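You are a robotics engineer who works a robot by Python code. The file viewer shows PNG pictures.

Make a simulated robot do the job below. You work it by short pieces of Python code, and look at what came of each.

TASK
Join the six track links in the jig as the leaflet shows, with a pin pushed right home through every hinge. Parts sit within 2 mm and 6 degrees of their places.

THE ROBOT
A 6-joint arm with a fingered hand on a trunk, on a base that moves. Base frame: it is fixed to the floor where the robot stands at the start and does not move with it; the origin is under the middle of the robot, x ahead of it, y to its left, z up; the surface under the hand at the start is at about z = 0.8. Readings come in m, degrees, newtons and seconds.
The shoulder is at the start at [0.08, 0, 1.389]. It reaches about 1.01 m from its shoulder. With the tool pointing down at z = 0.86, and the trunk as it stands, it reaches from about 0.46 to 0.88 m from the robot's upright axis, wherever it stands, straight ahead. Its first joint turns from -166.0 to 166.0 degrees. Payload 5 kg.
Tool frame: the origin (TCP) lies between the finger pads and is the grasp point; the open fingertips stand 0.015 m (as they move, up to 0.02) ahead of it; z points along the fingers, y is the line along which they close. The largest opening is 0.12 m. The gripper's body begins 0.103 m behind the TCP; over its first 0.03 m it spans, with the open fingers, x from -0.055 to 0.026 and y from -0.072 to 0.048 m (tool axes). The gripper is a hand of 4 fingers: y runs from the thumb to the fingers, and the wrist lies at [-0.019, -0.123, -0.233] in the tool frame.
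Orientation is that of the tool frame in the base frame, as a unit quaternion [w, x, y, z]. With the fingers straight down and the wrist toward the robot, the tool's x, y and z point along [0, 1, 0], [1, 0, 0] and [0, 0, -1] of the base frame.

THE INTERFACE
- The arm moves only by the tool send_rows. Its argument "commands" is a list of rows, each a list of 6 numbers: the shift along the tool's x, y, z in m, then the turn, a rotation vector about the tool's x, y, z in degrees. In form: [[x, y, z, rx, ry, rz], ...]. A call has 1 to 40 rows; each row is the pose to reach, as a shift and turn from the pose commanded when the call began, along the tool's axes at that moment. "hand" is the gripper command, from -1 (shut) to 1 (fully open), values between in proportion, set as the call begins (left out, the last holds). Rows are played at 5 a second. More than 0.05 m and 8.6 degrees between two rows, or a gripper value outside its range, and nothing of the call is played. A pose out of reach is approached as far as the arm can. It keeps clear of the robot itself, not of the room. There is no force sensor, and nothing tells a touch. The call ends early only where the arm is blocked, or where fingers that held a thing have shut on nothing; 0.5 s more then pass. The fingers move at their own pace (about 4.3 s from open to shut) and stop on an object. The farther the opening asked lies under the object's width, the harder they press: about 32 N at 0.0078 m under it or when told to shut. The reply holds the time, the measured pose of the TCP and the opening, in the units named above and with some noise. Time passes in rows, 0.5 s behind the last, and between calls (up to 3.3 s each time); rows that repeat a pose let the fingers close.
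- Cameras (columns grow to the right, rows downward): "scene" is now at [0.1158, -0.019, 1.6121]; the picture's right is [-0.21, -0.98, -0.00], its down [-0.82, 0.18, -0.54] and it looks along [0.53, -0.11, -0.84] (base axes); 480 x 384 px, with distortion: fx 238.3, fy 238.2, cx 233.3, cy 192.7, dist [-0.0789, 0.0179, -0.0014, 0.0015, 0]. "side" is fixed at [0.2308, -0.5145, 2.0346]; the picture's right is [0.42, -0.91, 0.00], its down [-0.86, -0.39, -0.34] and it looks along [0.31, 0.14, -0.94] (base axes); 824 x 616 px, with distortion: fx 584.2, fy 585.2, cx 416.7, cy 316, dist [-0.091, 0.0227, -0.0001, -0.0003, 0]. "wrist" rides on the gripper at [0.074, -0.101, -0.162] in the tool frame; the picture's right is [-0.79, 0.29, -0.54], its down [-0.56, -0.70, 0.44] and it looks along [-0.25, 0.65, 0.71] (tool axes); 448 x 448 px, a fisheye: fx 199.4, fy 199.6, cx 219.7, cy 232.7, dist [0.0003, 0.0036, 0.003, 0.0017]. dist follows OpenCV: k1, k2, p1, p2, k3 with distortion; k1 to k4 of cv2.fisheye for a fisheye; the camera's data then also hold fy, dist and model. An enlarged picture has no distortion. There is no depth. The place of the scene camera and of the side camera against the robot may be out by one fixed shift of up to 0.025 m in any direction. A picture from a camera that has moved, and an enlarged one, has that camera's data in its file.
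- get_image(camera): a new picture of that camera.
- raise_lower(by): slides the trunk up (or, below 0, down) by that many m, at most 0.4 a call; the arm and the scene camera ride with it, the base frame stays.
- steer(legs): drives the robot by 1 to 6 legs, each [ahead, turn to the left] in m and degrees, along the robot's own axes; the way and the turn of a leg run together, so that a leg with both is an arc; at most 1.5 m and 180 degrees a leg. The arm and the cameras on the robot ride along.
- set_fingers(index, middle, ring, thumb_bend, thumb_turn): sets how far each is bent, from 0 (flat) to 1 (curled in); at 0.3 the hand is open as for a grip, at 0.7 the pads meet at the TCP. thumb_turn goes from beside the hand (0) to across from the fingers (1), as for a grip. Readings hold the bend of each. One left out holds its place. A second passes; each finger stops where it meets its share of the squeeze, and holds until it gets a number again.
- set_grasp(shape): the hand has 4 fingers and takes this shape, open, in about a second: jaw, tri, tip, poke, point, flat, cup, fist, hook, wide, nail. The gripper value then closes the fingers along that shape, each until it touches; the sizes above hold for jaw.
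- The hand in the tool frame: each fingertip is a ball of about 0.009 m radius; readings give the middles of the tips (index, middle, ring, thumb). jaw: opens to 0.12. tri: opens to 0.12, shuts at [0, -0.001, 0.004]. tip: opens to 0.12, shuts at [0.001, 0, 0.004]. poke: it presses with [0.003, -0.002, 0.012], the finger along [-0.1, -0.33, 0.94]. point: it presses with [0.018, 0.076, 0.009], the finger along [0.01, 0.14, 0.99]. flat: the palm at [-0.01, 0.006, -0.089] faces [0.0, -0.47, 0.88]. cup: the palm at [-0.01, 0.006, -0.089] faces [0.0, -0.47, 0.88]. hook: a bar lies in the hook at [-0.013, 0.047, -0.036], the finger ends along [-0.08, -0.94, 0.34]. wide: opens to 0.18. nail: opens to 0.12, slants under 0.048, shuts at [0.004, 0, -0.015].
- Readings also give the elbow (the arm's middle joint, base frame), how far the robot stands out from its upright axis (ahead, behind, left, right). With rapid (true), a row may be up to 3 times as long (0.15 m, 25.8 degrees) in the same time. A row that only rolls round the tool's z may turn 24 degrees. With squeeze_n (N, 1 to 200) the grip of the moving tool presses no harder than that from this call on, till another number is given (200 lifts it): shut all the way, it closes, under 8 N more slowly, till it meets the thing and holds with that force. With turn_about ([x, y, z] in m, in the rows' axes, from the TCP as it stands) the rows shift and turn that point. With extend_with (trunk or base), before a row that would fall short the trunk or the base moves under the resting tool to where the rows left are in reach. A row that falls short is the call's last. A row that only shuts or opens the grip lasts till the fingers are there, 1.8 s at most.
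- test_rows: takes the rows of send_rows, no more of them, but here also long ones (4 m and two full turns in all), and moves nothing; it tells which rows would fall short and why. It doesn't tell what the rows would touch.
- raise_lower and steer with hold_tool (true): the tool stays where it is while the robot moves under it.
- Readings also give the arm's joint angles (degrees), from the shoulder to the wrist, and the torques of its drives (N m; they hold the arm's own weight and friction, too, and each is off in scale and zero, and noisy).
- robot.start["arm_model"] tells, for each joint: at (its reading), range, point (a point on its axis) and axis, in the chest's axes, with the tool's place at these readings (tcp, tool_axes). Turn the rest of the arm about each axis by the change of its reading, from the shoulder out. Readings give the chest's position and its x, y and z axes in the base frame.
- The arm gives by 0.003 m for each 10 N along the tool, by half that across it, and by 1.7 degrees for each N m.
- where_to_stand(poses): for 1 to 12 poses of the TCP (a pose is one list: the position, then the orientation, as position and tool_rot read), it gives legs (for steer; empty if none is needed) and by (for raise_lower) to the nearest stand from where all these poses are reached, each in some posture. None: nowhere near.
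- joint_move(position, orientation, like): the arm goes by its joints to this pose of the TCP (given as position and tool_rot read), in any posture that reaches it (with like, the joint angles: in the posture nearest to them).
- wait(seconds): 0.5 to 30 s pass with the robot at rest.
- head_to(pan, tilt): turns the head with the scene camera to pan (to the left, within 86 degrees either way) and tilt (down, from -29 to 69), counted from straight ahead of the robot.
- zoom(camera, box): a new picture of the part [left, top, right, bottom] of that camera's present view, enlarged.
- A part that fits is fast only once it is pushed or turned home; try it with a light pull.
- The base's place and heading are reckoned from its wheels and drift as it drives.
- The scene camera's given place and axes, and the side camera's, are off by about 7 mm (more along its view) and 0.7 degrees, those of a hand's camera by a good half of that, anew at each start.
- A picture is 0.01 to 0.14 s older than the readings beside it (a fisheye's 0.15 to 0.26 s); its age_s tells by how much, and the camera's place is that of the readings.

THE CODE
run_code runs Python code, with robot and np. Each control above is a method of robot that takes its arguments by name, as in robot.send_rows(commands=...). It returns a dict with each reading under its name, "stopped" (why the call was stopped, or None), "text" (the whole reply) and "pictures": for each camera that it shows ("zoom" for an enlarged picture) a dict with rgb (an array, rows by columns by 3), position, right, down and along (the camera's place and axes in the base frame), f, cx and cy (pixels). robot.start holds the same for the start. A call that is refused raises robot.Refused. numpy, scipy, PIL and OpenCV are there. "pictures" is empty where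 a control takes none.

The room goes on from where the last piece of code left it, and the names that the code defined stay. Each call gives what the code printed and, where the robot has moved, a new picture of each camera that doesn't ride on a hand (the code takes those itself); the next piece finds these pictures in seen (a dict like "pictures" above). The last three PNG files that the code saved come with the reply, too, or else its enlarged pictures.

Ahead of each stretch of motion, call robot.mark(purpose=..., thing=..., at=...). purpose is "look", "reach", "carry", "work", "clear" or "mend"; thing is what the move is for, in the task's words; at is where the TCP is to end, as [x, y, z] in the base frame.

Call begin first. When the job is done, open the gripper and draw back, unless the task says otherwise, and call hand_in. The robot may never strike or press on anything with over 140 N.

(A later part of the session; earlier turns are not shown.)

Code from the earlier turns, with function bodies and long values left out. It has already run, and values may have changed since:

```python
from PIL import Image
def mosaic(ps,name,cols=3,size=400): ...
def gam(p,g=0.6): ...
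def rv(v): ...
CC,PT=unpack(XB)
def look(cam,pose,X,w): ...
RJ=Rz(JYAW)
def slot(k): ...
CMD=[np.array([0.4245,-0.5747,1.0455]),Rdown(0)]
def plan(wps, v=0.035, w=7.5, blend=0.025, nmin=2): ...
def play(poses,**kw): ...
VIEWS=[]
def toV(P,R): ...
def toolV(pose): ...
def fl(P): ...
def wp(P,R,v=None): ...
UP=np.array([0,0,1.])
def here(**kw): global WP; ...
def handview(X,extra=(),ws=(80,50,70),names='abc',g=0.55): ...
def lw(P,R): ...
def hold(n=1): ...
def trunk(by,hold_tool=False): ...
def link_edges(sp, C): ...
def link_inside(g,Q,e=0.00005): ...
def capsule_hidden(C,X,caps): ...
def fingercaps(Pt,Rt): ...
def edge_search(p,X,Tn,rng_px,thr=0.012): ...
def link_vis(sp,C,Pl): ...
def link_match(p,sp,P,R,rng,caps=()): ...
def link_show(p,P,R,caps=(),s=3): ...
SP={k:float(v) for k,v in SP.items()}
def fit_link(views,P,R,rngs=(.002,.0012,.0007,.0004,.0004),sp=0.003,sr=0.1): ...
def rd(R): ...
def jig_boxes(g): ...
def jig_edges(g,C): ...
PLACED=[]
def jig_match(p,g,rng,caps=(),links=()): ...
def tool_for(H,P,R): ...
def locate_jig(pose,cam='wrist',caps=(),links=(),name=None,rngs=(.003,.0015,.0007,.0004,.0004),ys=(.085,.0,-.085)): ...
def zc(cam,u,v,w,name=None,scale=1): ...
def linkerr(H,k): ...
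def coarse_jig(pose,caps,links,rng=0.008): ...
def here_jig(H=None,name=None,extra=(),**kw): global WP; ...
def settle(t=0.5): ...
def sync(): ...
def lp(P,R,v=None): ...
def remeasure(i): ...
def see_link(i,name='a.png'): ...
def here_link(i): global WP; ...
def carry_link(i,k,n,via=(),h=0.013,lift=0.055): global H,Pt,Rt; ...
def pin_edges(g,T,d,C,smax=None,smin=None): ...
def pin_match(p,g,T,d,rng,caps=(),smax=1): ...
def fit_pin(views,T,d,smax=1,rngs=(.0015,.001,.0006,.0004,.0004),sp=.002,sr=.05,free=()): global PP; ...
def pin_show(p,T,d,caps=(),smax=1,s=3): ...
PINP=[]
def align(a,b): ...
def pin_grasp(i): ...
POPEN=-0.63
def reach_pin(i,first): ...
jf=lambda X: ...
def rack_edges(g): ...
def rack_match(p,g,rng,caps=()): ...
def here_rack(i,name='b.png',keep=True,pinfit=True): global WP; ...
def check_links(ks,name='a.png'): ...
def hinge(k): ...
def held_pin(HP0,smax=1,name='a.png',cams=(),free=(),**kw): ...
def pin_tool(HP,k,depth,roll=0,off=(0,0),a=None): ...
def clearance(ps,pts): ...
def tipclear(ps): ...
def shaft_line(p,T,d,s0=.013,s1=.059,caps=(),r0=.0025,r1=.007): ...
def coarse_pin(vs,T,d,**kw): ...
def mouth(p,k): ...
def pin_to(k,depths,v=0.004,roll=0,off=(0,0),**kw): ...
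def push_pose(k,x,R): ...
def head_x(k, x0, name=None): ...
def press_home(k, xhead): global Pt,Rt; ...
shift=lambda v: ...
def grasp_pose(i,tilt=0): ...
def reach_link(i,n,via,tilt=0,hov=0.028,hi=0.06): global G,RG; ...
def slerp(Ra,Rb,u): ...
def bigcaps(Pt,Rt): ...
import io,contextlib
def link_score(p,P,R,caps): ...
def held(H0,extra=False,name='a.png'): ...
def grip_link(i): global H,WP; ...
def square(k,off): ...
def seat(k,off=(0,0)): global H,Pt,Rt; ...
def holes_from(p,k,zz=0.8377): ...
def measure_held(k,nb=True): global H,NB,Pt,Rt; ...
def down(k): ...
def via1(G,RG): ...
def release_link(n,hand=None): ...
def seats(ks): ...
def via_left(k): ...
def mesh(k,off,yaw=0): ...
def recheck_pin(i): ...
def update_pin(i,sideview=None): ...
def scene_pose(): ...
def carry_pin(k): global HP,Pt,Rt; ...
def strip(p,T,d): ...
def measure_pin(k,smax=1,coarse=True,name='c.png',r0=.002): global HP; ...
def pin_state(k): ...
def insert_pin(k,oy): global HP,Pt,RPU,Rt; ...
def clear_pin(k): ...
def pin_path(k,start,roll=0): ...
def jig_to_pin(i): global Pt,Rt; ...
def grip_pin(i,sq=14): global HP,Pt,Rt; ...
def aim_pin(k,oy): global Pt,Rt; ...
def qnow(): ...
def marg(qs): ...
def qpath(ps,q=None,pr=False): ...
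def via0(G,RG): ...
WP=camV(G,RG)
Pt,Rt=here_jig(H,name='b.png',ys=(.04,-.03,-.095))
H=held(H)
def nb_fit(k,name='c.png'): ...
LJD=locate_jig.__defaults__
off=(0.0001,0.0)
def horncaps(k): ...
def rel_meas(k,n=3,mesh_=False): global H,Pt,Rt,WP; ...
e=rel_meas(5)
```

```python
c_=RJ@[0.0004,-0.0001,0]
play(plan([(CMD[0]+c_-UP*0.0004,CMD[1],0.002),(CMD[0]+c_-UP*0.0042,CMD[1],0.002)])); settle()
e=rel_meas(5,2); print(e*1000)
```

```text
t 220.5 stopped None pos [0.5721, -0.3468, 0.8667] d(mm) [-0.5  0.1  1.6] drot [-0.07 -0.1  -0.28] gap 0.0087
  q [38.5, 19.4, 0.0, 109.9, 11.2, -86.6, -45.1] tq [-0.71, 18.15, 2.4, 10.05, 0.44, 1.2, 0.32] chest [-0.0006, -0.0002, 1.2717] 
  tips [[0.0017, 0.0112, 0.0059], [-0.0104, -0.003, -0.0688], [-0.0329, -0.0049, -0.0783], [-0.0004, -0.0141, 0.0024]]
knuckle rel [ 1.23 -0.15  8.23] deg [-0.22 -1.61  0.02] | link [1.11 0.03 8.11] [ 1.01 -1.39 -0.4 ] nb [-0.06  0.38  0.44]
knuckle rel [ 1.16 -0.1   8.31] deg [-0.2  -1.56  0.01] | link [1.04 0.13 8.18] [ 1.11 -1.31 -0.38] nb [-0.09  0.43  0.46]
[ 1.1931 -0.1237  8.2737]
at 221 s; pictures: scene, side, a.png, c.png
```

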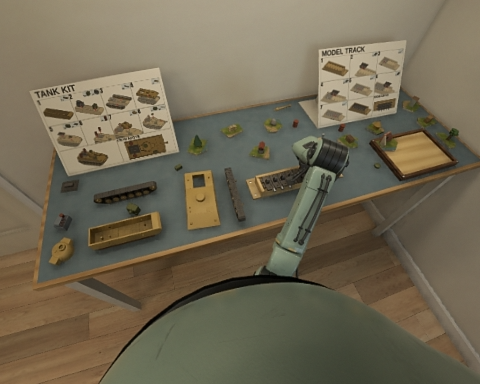

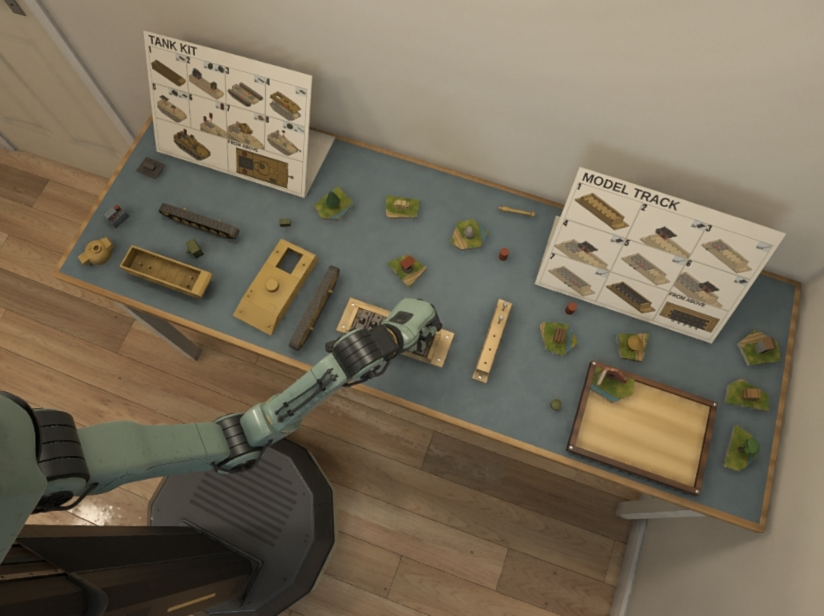

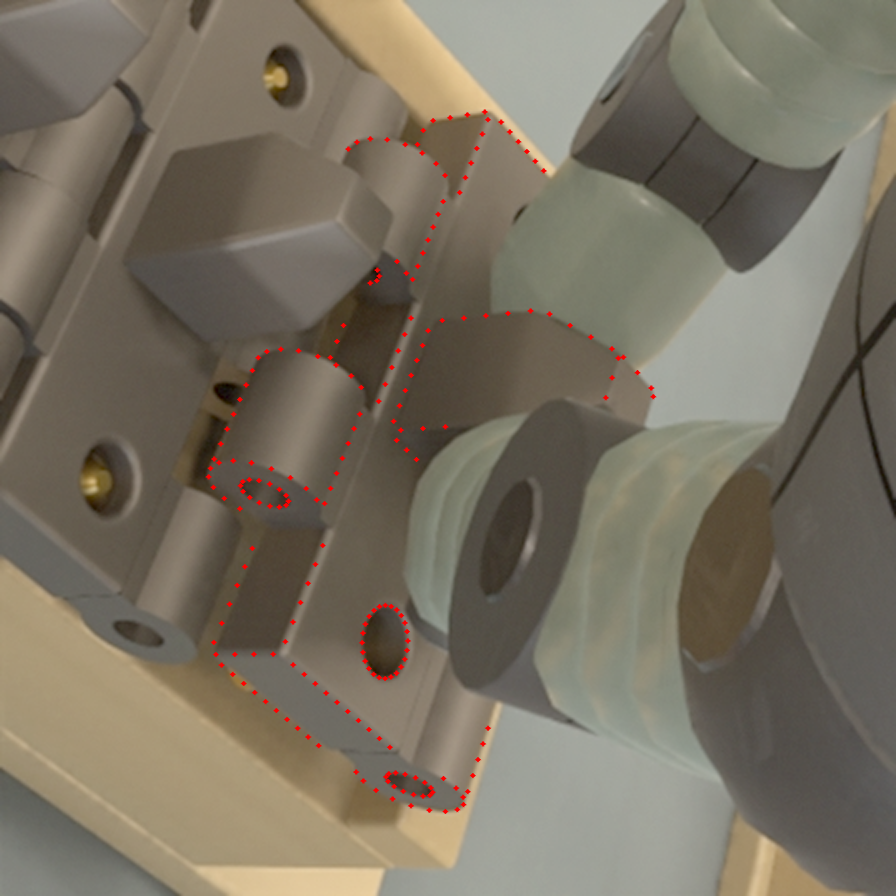

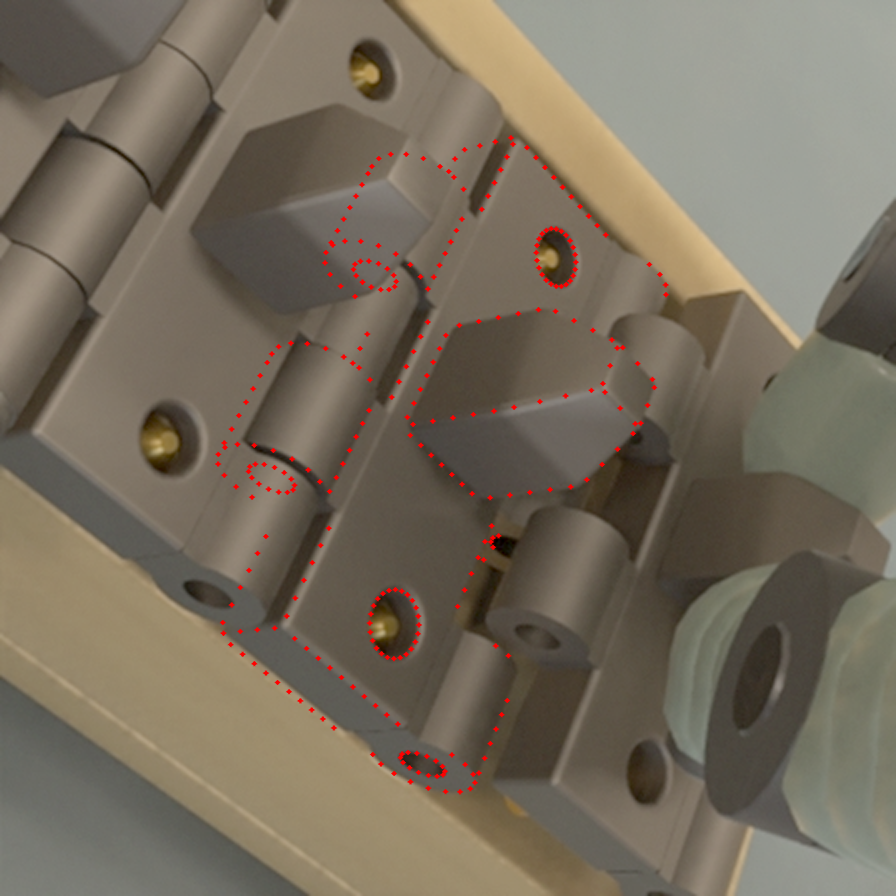

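```python
print(H[0]*1000, rd(RJ.T@Rt@H[1]), (Pt-toV(*CMD)[0])*1000, rd(Rt@toV(*CMD)[1].T))
print(SP)
mosaic([gam(look('scene',CC['scene'],slot(5)+UP*.01,36),.7),gam(look('side',CC['side'],slot(5)+UP*.01,60),.7)],'b.png',2,750)
```

```text
[ 8.2236 -1.4415 22.8034] [ 1.11 -1.31 -0.38] [0.658  0.0547 1.4367] [-0.22 -0.03 -0.39]
{'L': 0.02796845897426443, 'yA': 0.0093002431375169, 'yB': -0.007331930323434364, 'y0': 0.0009767844004731367, 'kz': 0.005205245826279124, 'kr': 0.004941590256620418, 'br': 0.0021071806019047163, 'kw': 0.00539388181540258, 'kp': 0.01128097074844129, 'ha': 0.005879320375820716, 'hy0': -0.0048230443605875835, 'hy1': 0.006770213225014572, 'h1': 0.02044228458531099, 'h2': 0.02802009642255098, 'ta': 0.0024495062921014036, 'tb': 0.002931131440056859, 'hr': 0.002944072878782892}
at 221 s; pictures: b.png
```

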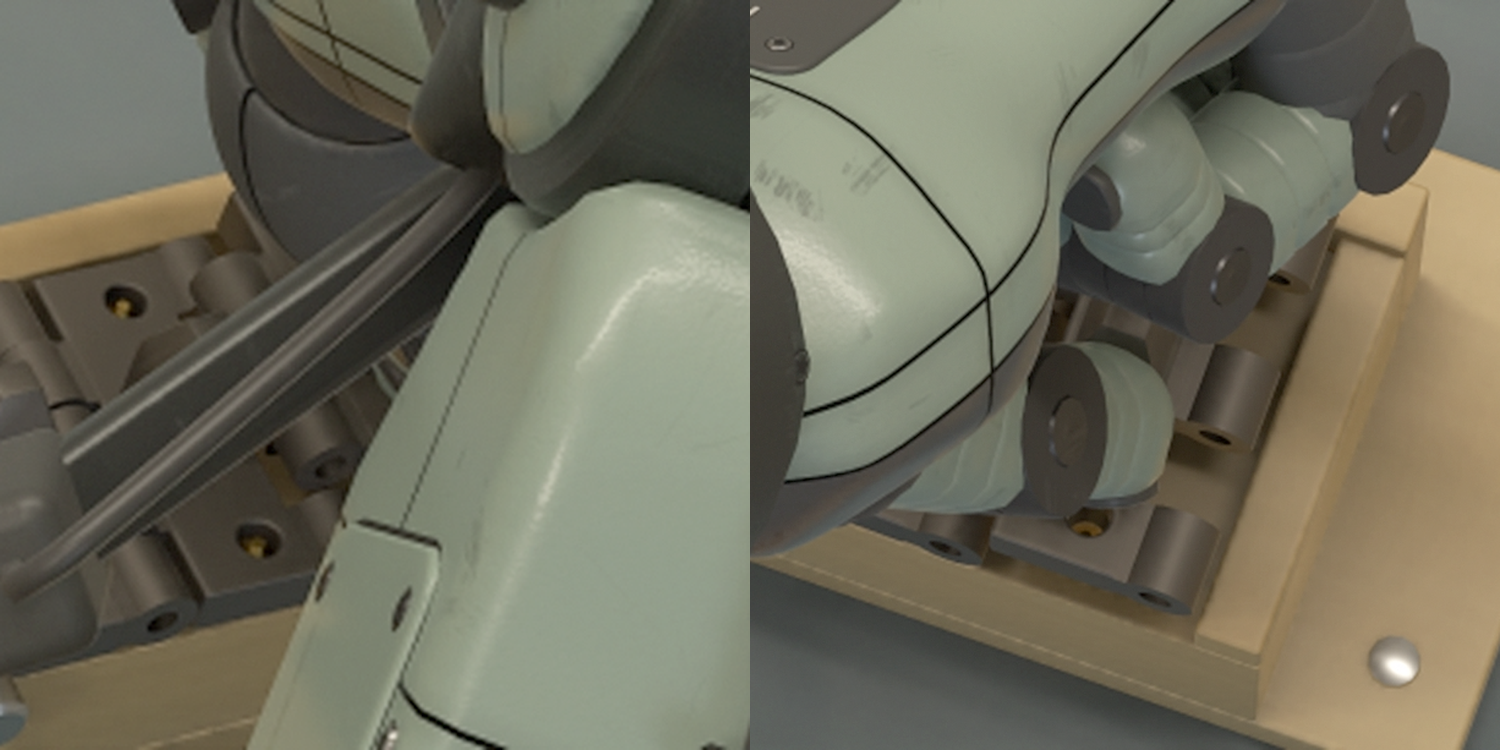

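```python
c_=RJ@[-0.0006,0,0]
robot.mark(purpose='mend',thing='track link 6',at=fl(CMD[0]+c_+UP*0.0036))
play([(CMD[0]+c_*u+UP*zz*1e-3,CMD[1]) for u,zz in((.2,2.0),(.8,4.2),(1,5.2),(1,5.0),(1,4.2),(1,3.6))]); settle()
e=rel_meas(5,2); print(e*1000); print(H[0]*1000,(Pt-toV(*CMD)[0])*1000)
```

```text
t 222.3 stopped None pos [0.5722, -0.3467, 0.8689] d(mm) [0.2 0.3 0.2] drot [-0.15 -0.02 -0.3 ] gap 0.0086
  q [38.6, 19.5, 0.0, 110.2, 11.3, -87.2, -45.1] tq [-1.14, 19.75, 2.56, 10.91, 0.5, 1.71, 0.27] chest [-0.0003, -0.0004, 1.2716] 
  tips [[0.0017, 0.0112, 0.0059], [-0.0104, -0.003, -0.0688], [-0.0329, -0.0049, -0.0783], [-0.0004, -0.0141, 0.0024]]
knuckle rel [-0.07 -0.56 10.54] deg [ 0.24 -0.73  0.02] | link [-0.03 -0.24 10.49] [ 0.12 -0.45 -0.37] nb [ 0.12  0.27 -0.05]
knuckle rel [-0.1  -0.56 10.57] deg [ 0.15 -0.78 -0.05] | link [-0.07 -0.25 10.54] [ 0.03 -0.51 -0.43] nb [ 0.12  0.28 -0.05]
[-0.085  -0.5575 10.5559]
[ 7.9155 -1.6631 23.0199] [ 0.4459 -0.0251  0.2924]
at 223 s; pictures: scene, side, a.png, c.png
```

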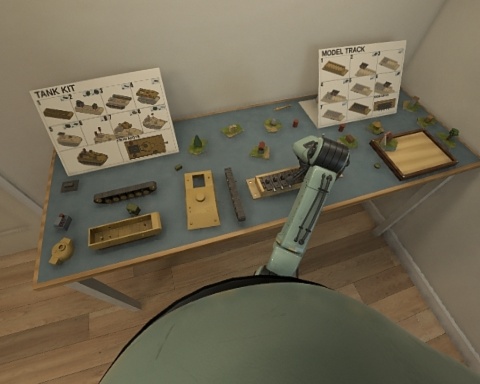

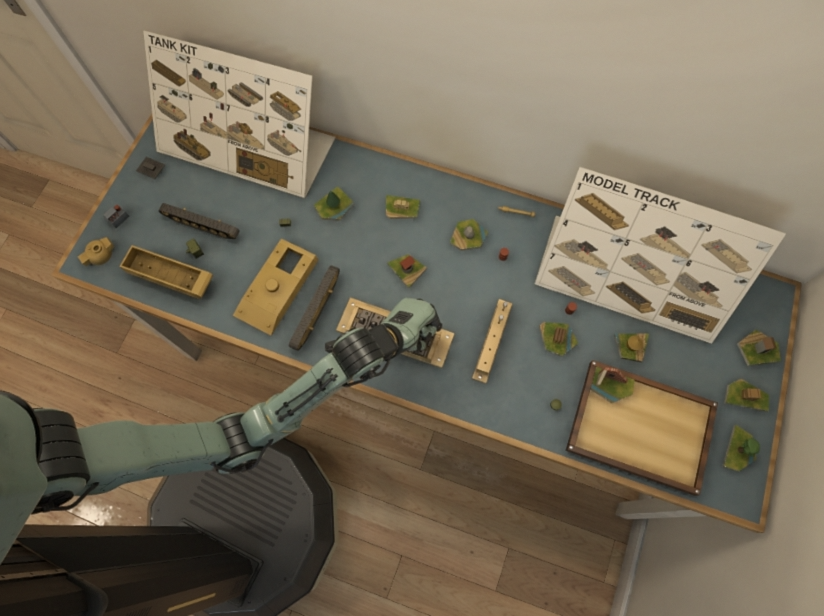

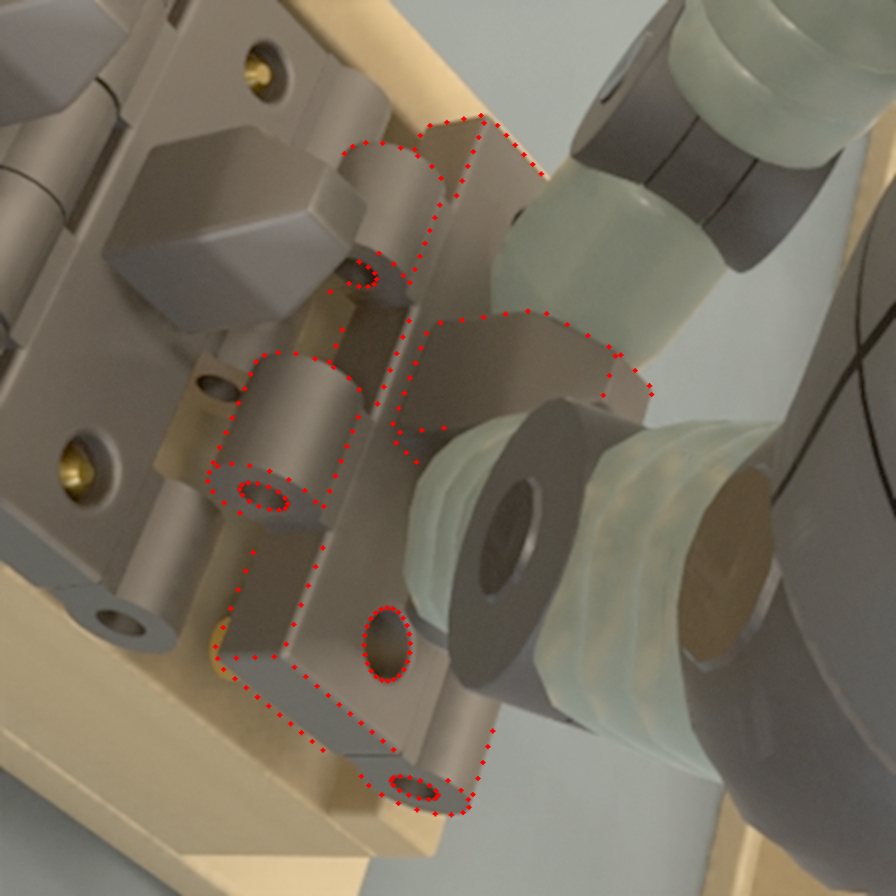

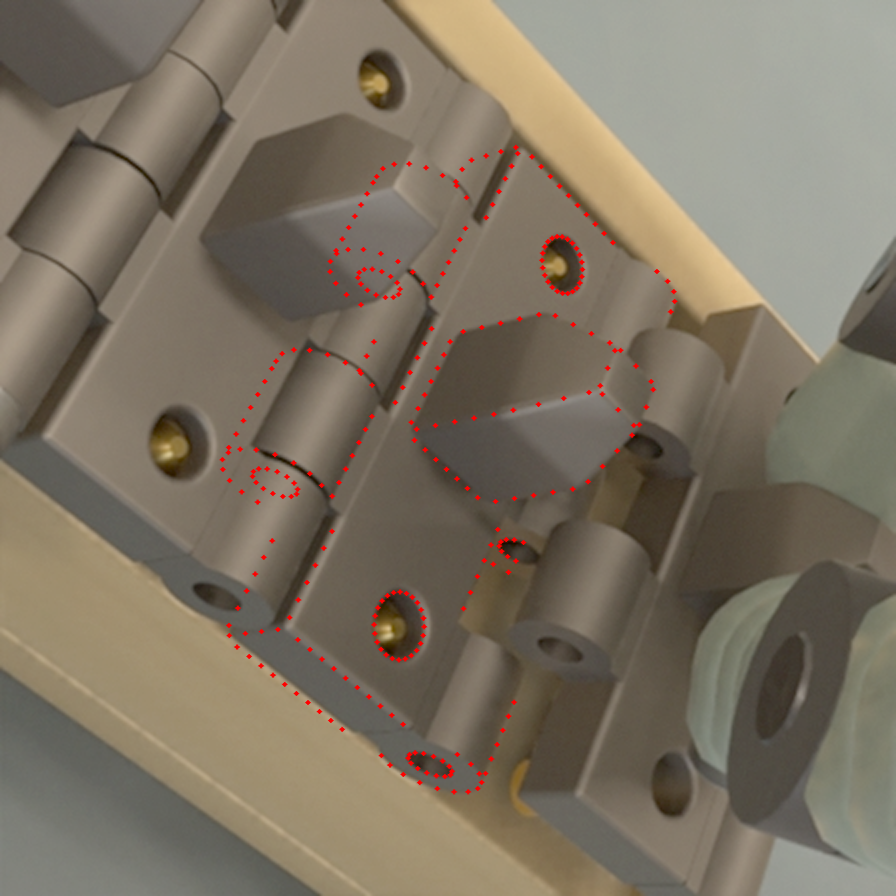

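```python
c_=RJ@[-0.00005,0.0003,0]
robot.mark(purpose='carry',thing='track link 6',at=fl(CMD[0]+c_-UP*0.011))
play(plan([(CMD[0]+c_-UP*0.0038,CMD[1],0.002)])); settle()
e=rel_meas(5,2); print(e*1000); print(H[0]*1000,(Pt-toV(*CMD)[0])*1000)
```

```text
t 223.9 stopped None pos [0.5711, -0.3482, 0.864] d(mm) [-0.8 -1.5 -0.9] drot [-0.15 -0.02 -0.3 ] gap 0.0086
  q [38.6, 19.1, 0.0, 110.1, 11.3, -86.6, -45.2] tq [-0.92, 19.82, 2.57, 11.43, 0.53, 1.65, 0.31] chest [-0.0003, -0.0004, 1.2716] 
  tips [[0.0017, 0.0112, 0.0059], [-0.0104, -0.003, -0.0688], [-0.0329, -0.0049, -0.0783], [-0.0004, -0.0141, 0.0024]]
knuckle rel [-0.47  0.08  6.15] deg [ 0.21 -0.93 -0.06] | link [-0.75  0.38  6.04] [-0.1  -1.06 -0.68] nb [-0.02  0.25 -0.21]
knuckle rel [-0.5   0.07  6.17] deg [ 0.24 -0.95 -0.03] | link [-0.8   0.42  6.11] [-0.12 -1.06 -0.66] nb [-0.04  0.29 -0.18]
[-0.4828  0.0732  6.1603]
[ 7.9391 -1.5992 23.0418] [-0.4945  0.2992 -0.3111]
at 224 s; pictures: scene, side, a.png, c.png
```

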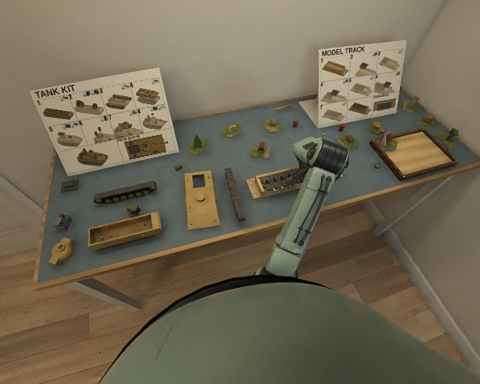

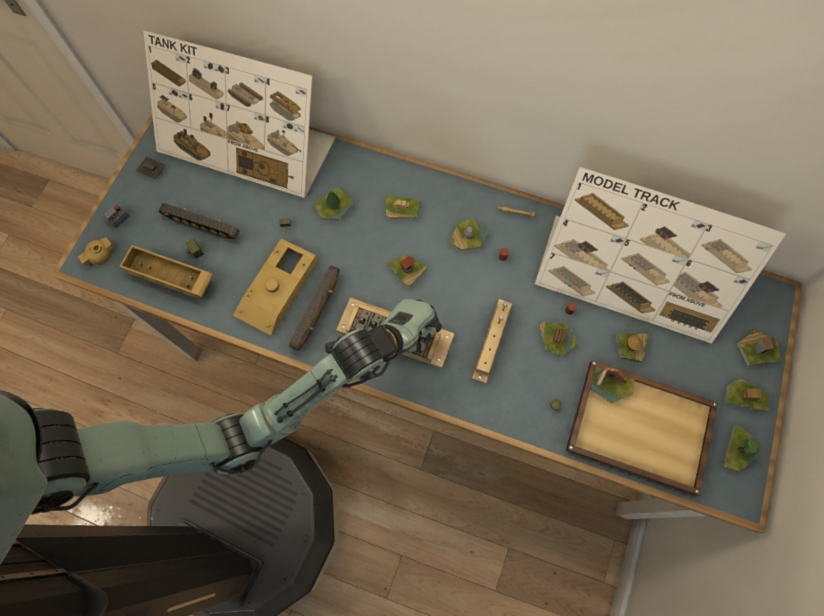

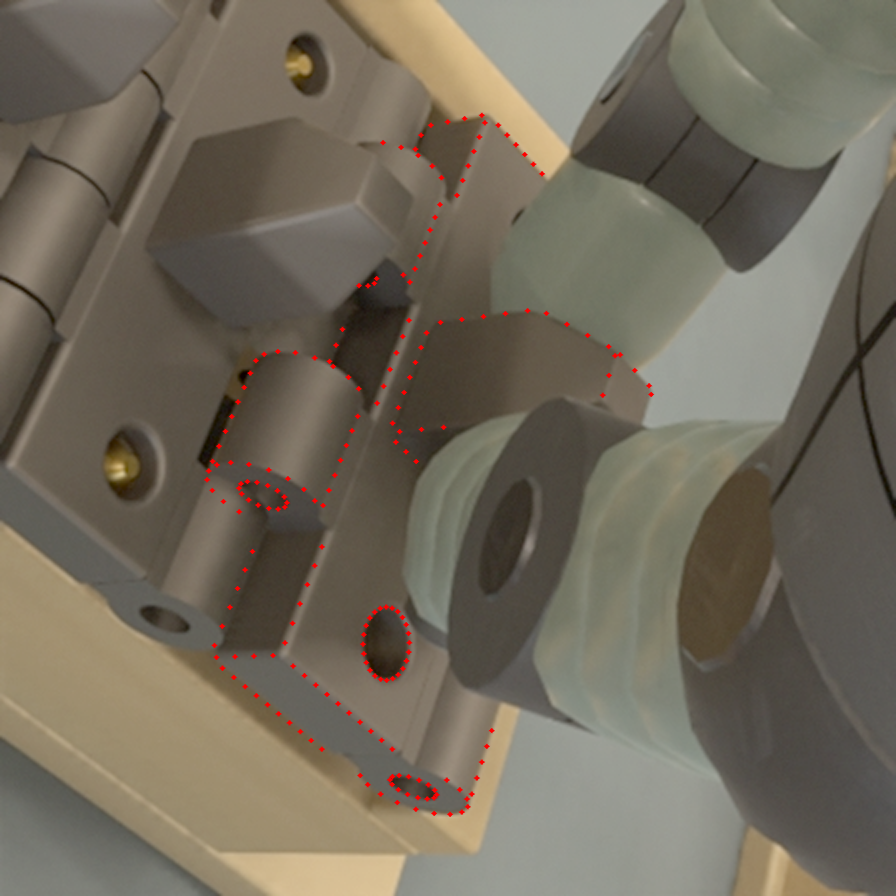

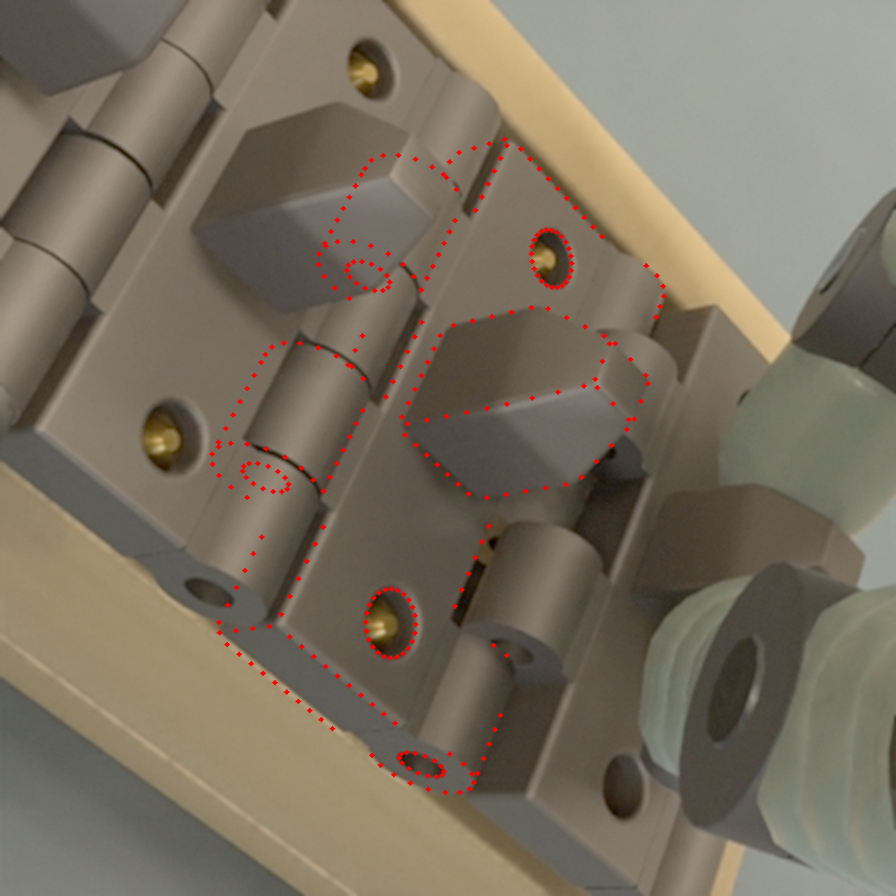

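```python
dR=rv(RJ@np.radians([0,0.7,0.3])); lc=CMD[1]@H[0]; c_=RJ@[0.0004,-0.00015,0]+lc-dR@lc
play(plan([(CMD[0]+c_-UP*0.0015,dR@CMD[1],0.003),(CMD[0]+c_-UP*0.0069,dR@CMD[1],0.003)])); settle()
e=rel_meas(5,2); print(e*1000); print(H[0]*1000,(Pt-toV(*CMD)[0])*1000)
```

```text
t 225.6 stopped None pos [0.5735, -0.3462, 0.8586] d(mm) [0.9 0.5 0.6] drot [ 0.22  0.21 -0.11] gap 0.0085
  q [38.4, 19.2, 0.0, 109.0, 11.1, -86.6, -45.7] tq [-1.28, 19.41, 2.7, 10.11, 0.59, 1.31, 0.36] chest [-0.0001, -0.0005, 1.2716] 
  tips [[0.0017, 0.0112, 0.0059], [-0.0104, -0.003, -0.0688], [-0.0329, -0.0049, -0.0783], [-0.0004, -0.0141, 0.0024]]
knuckle rel [ 0.09  0.21 -0.24] deg [0.26 0.14 0.29] | link [-0.19  0.73  0.  ] [-0.3   0.23 -0.01] nb [-0.2   0.51  0.04]
knuckle rel [ 0.    0.28 -0.14] deg [0.37 0.2  0.38] | link [-0.26  0.82  0.08] [-0.18  0.27  0.08] nb [-0.19  0.52  0.04]
[ 0.0453  0.2439 -0.1914]
[ 7.8761 -1.8994 22.6124] [0.1437 0.701  0.1354]
at 226 s; pictures: scene, side, a.png, c.png
```

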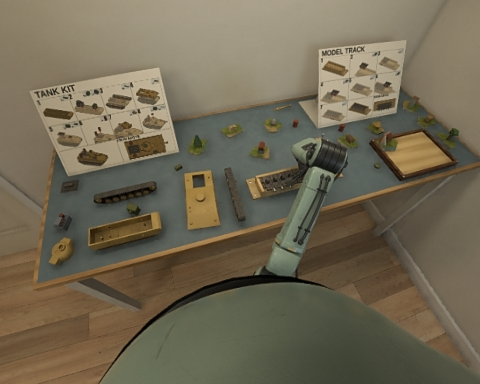

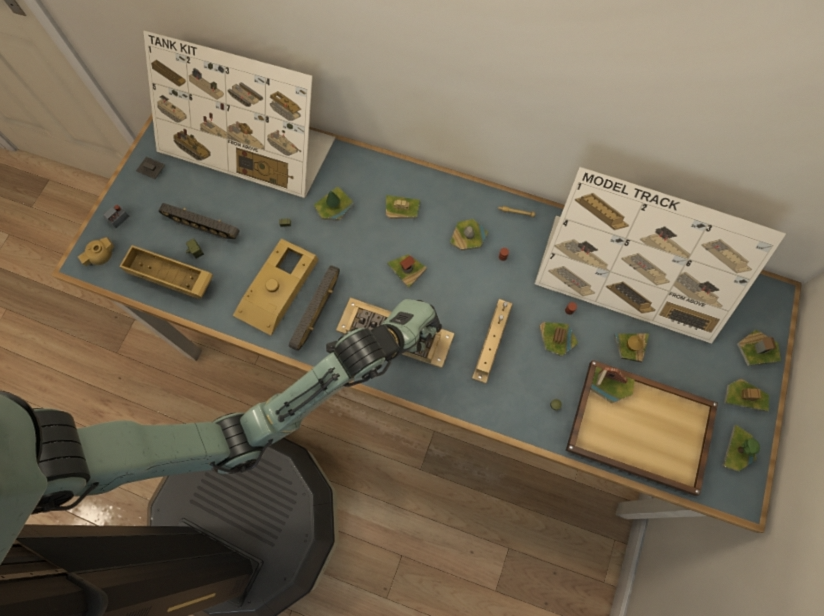

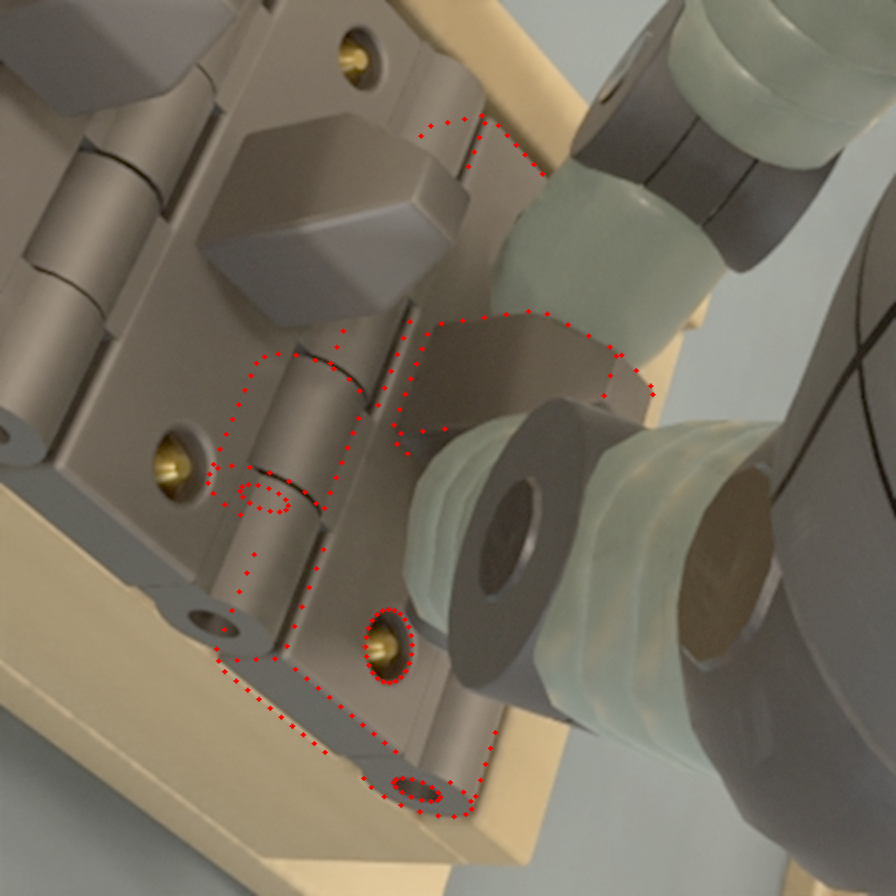

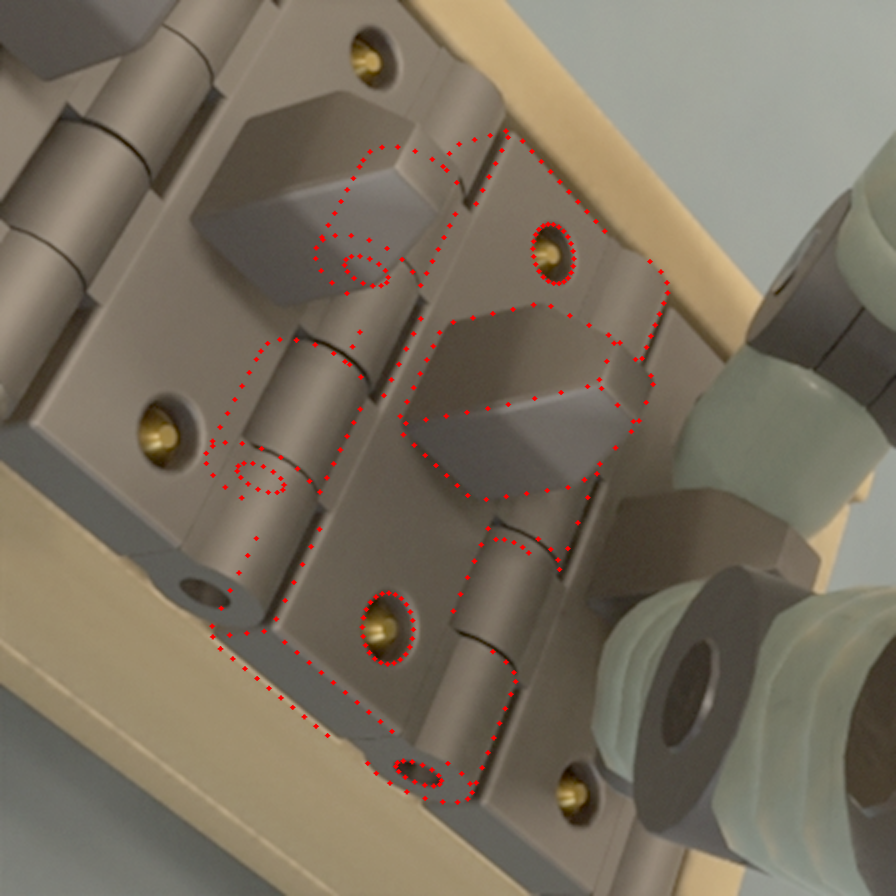

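```python
locate_jig.__defaults__=LJD; coarse_jig.__defaults__=(0.0028,)
for v_ in VIEWS[-12:]:
    print(np.round((toolV(v_['pose'])[0]-toV(*v_['cmd'])[0])*1000,1),end=' ')
print(); print(PINP[3],PINP[4])
sv_=look('side',CC['side'],PINP[3][0]-UP*.015,50)
G,RG=pin_grasp(3); first=[(CMD[0]+UP*0.032,CMD[1],0.014)]
m_=marg(qpath(plan(first+[wp(G+UP*0.03-RG[:,2]*0.012,RG),wp(G+UP*0.018,RG,0.012),wp(G,RG),wp(G+UP*.042,RG)]))); print(m_); assert m_.min()>=2
PLACED.append(5); release_link(6,POPEN)
reach_pin(3,first); Pt,Rt=here_rack(3); update_pin(3,sv_)
seats(range(6))
```

```text
[0.2 0.1 0.1] [ 0.3 -0.2  0.4] [ 0.5 -0.4 -0.3] [ 0.8 -0.5  0.5] [0.1 0.4 0.7] [0.1 0.1 0.5] [0.6 0.1 1.1] [ 0.6 -0.6  0.8] [0.8 0.8 0.1] [0.6 0.7 0.3] [0.9 0.7 0.2] [ 0.5  0.1 -0.1] 
(array([ 0.6869, -0.4837,  0.8674]), array([-0.0218,  0.0068, -0.9997])) (array([ 0.7188, -0.481 ,  0.8672]), array([-0.0233,  0.0036, -0.9997]))
[28. 27. 25. 27. 31. 35. 38. 42. 44. 46. 48. 49. 49. 48. 47.]
t 227.6 stopped None pos [0.5735, -0.3462, 0.8586] d(mm) [0.9 0.5 0.6] drot [ 0.22  0.21 -0.11] gap 0.0211
  q [38.4, 19.3, 0.0, 109.0, 11.2, -86.5, -45.7] tq [-0.98, 19.6, 2.53, 10.38, 0.47, 1.52, 0.34] chest [-0.0003, -0.0003, 1.2716] 
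  tips [[0.001, 0.0202, 0.0056], [-0.011, -0.0034, -0.0584], [-0.0332, -0.0078, -0.0662], [-0.0003, -0.0209, 0.0025]]
test 13 every row is in reach
fingertips at the last pose, as now bent (base frame): [[0.703, -0.465, 0.885], [0.654, -0.452, 0.933], [0.656, -0.462, 0.954], [0.672, -0.492, 0.885]]
t 230.5 stopped None pos [0.685, -0.4762, 0.8886] d(mm) [-0.2  0.3  1.4] drot [0.28 0.16 0.08] gap 0.021
  q [48.2, 34.1, 0.0, 77.0, 44.2, -66.0, -108.9] tq [-1.01, 25.58, 2.65, 12.01, 1.36, 1.26, 0.44] chest [-0.0002, -0.0004, 1.2716] 
  tips [[0.001, 0.0202, 0.0056], [-0.0114, -0.0042, -0.0553], [-0.0332, -0.0078, -0.0662], [-0.0003, -0.0209, 0.0025]]
rack fit n [116, 98, 155] med 0.26
 toolV [ 0.6864 -0.4822  0.8828] err mm [ 0.63  0.13 -0.02] deg [0.11 0.11 0.1 ]
pin fit n [84] med 0.16 sd [0.26 0.09 0.08 0.24 0.06]
 pin off [-0.12  0.21 -0.18]
pin fit n [84, 69] med 0.22 sd [0.03 0.02 0.02 0.16 0.05]
pin moved [ 0.15  0.06 -0.28]
slot 0 hole-peg mm [[0.38, 0.10999999999999999], [0.32999999999999996, 0.09]]
slot 1 hole-peg mm [[0.38, 0.42], [0.38, 0.41000000000000003]]
slot 2 hole-peg mm [[0.36, 0.42], [0.35000000000000003, 0.44]]
slot 3 hole-peg mm [[0.24, 0.21], [0.26, 0.23]]
slot 4 hole-peg mm [[0.0, 0.41000000000000003], [-0.009999999999999998, 0.21000000000000002]]
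slot 5 hole-peg mm [[0.0, 0.41000000000000003], [-0.019999999999999997, 0.42]]
at 231 s; pictures: scene, side, b.png
```

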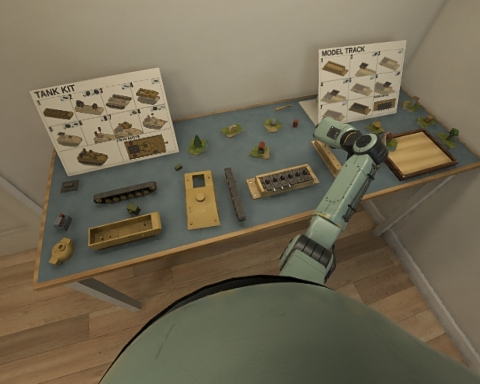

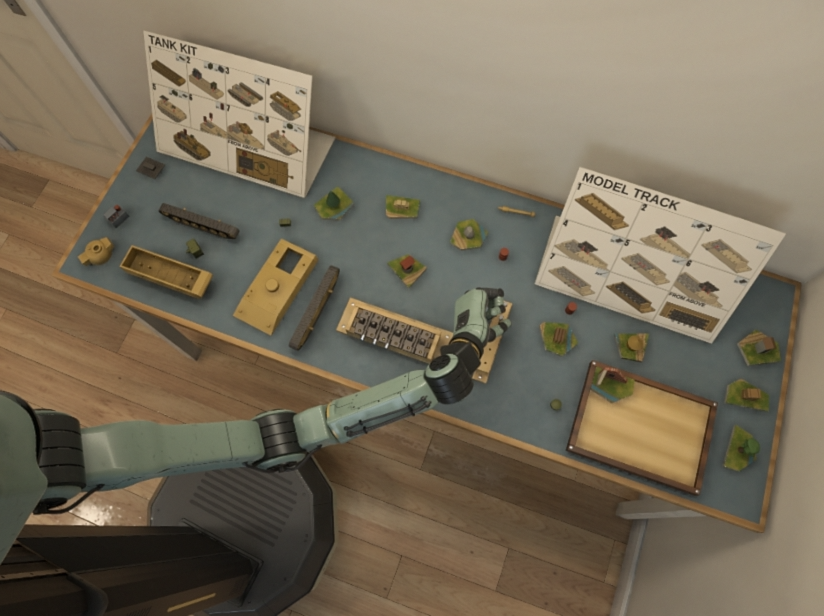

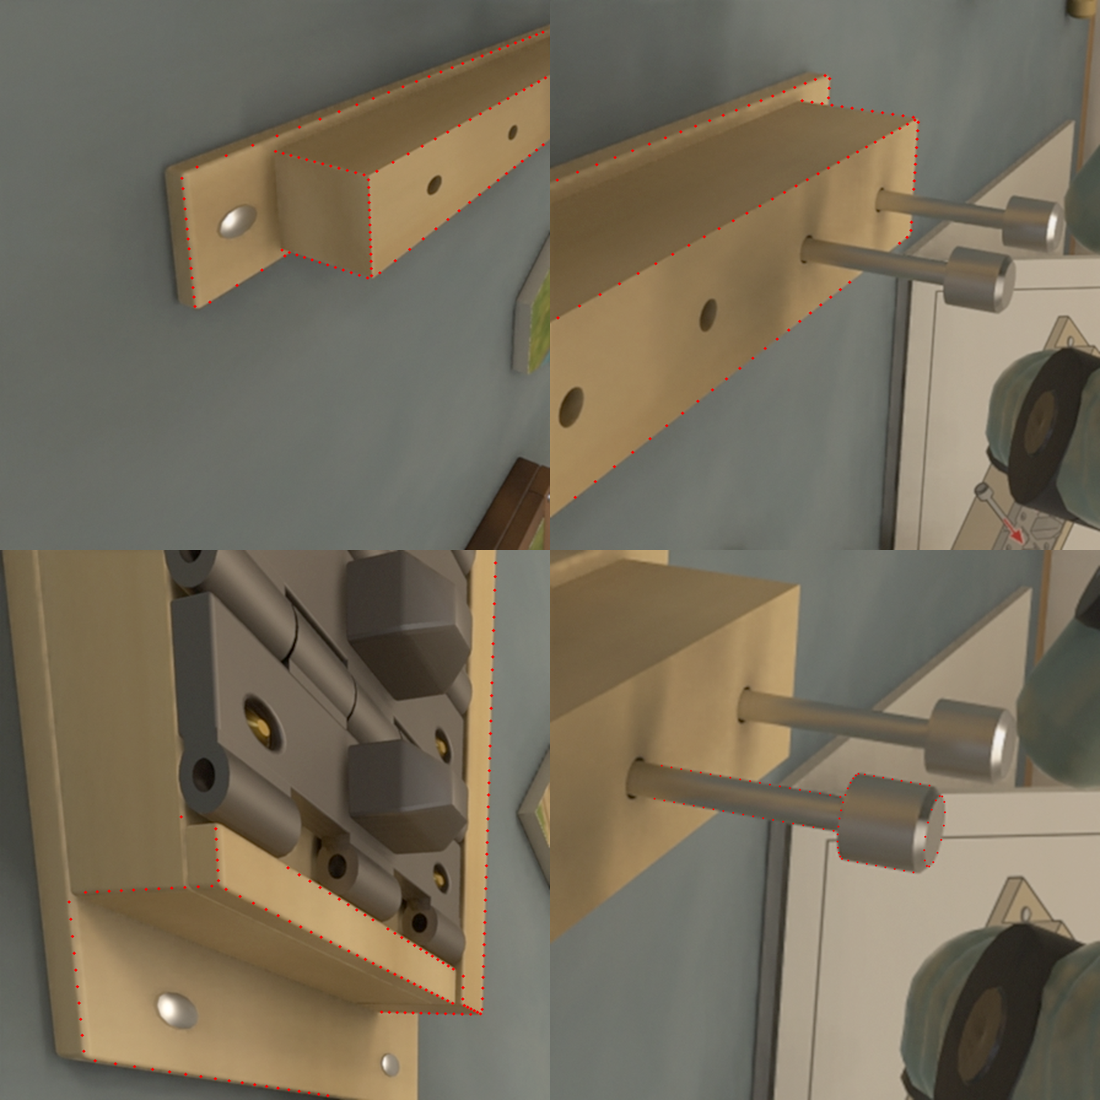

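```python
grip_pin(3)
```

```text
t 232.3 stopped None pos [0.6848, -0.4763, 0.8686] d(mm) [ 0.   0.3 -0.3] drot [ 0.22 -0.07  0.16] gap 0.021
  q [48.3, 33.1, 0.0, 75.1, 45.5, -63.8, -111.2] tq [-1.29, 25.31, 2.33, 11.62, 1.5, 1.32, 0.32] chest [-0.0003, -0.0005, 1.2716] 
  tips [[0.001, 0.0202, 0.0056], [-0.0114, -0.0042, -0.0553], [-0.0332, -0.0078, -0.0662], [-0.0003, -0.0209, 0.0025]]
t 233.8 stopped None pos [0.685, -0.4761, 0.8688] d(mm) [ 0.2  0.5 -0.1] drot [ 0.33 -0.06  0.25] gap 0.0069
  q [48.3, 33.1, 0.0, 75.1, 45.5, -63.8, -111.2] tq [-0.68, 25.63, 2.64, 11.87, 1.4, 1.33, 0.34] chest [-0.0003, -0.0004, 1.2716] 
  tips [[0.0031, 0.0101, 0.005], [-0.0104, -0.0037, -0.0631], [-0.0331, -0.0078, -0.0729], [-0.0002, -0.013, 0.0022]]
rack fit n [114, 101, 117] med 0.26
 toolV [ 0.6862 -0.4817  0.8644] err mm [ 0.9   0.68 -0.13] deg [ 0.31 -0.11  0.3 ]
pin fit n [54] med 0.16 sd [0.63 0.2  0.15 0.57 0.12]
pin in hand: pinch pt [ 0.67 -1.32  3.09] dir [ 0.788  -0.0735  0.6113] change [ 0.14 -0.43  0.09] [ 0.06 -0.17 -0.1 ]
at 234 s; pictures: scene, side, b.png, a.png
```

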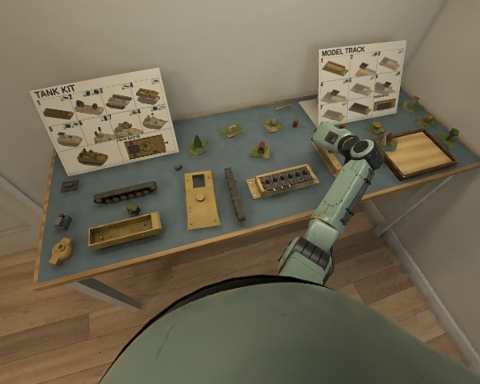

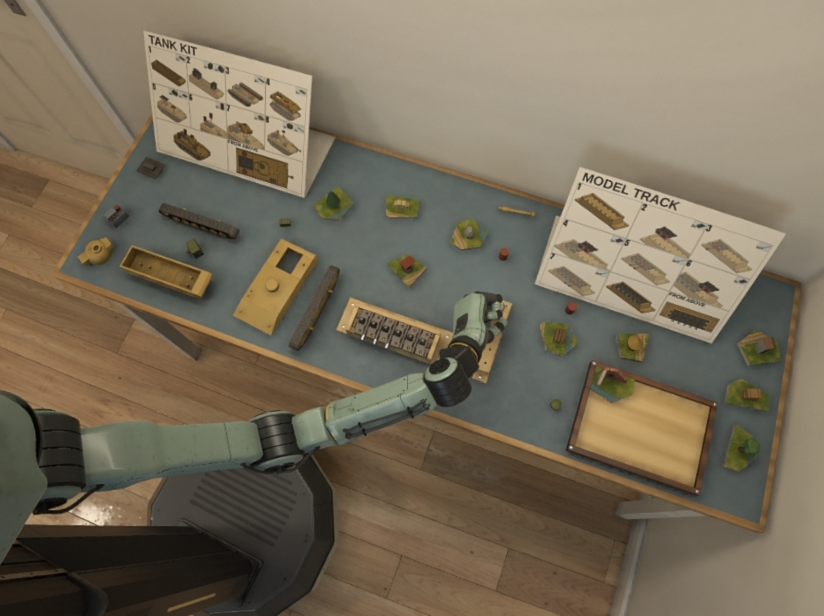

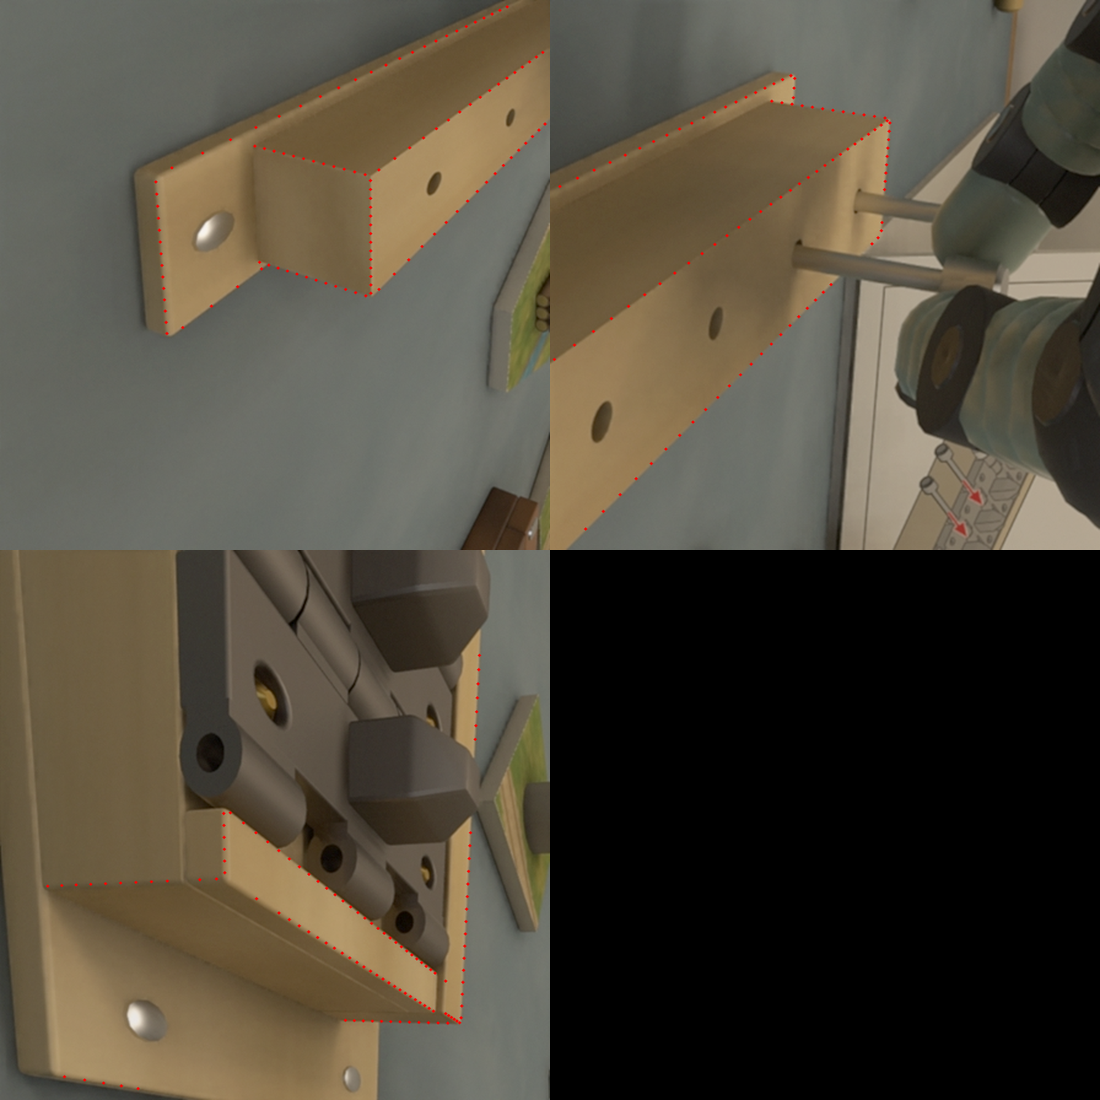

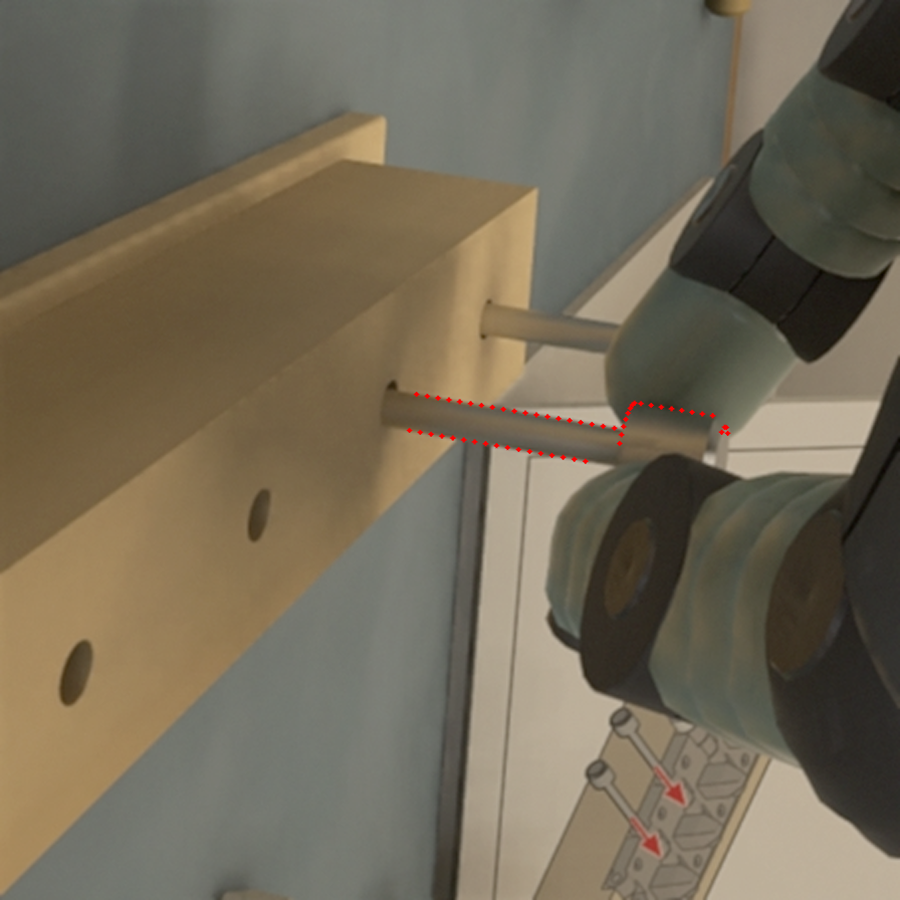

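```python
st=(CMD[0]+UP*0.042,CMD[1]); ps=plan([st+(0.010,)]+pin_path(3,st),w=7.0); print(marg(qpath(ps)),tipclear(ps))
```

```text
tip clearance 0.0163
[51. 50. 49. 48. 47. 47. 47. 47. 47. 48. 45. 41. 38. 35. 33. 30. 28. 26. 24. 22. 21. 20. 19. 19. 18. 18. 18.] 0.016288980717473287
at 234 s; pictures: none, as the robot has not moved
```

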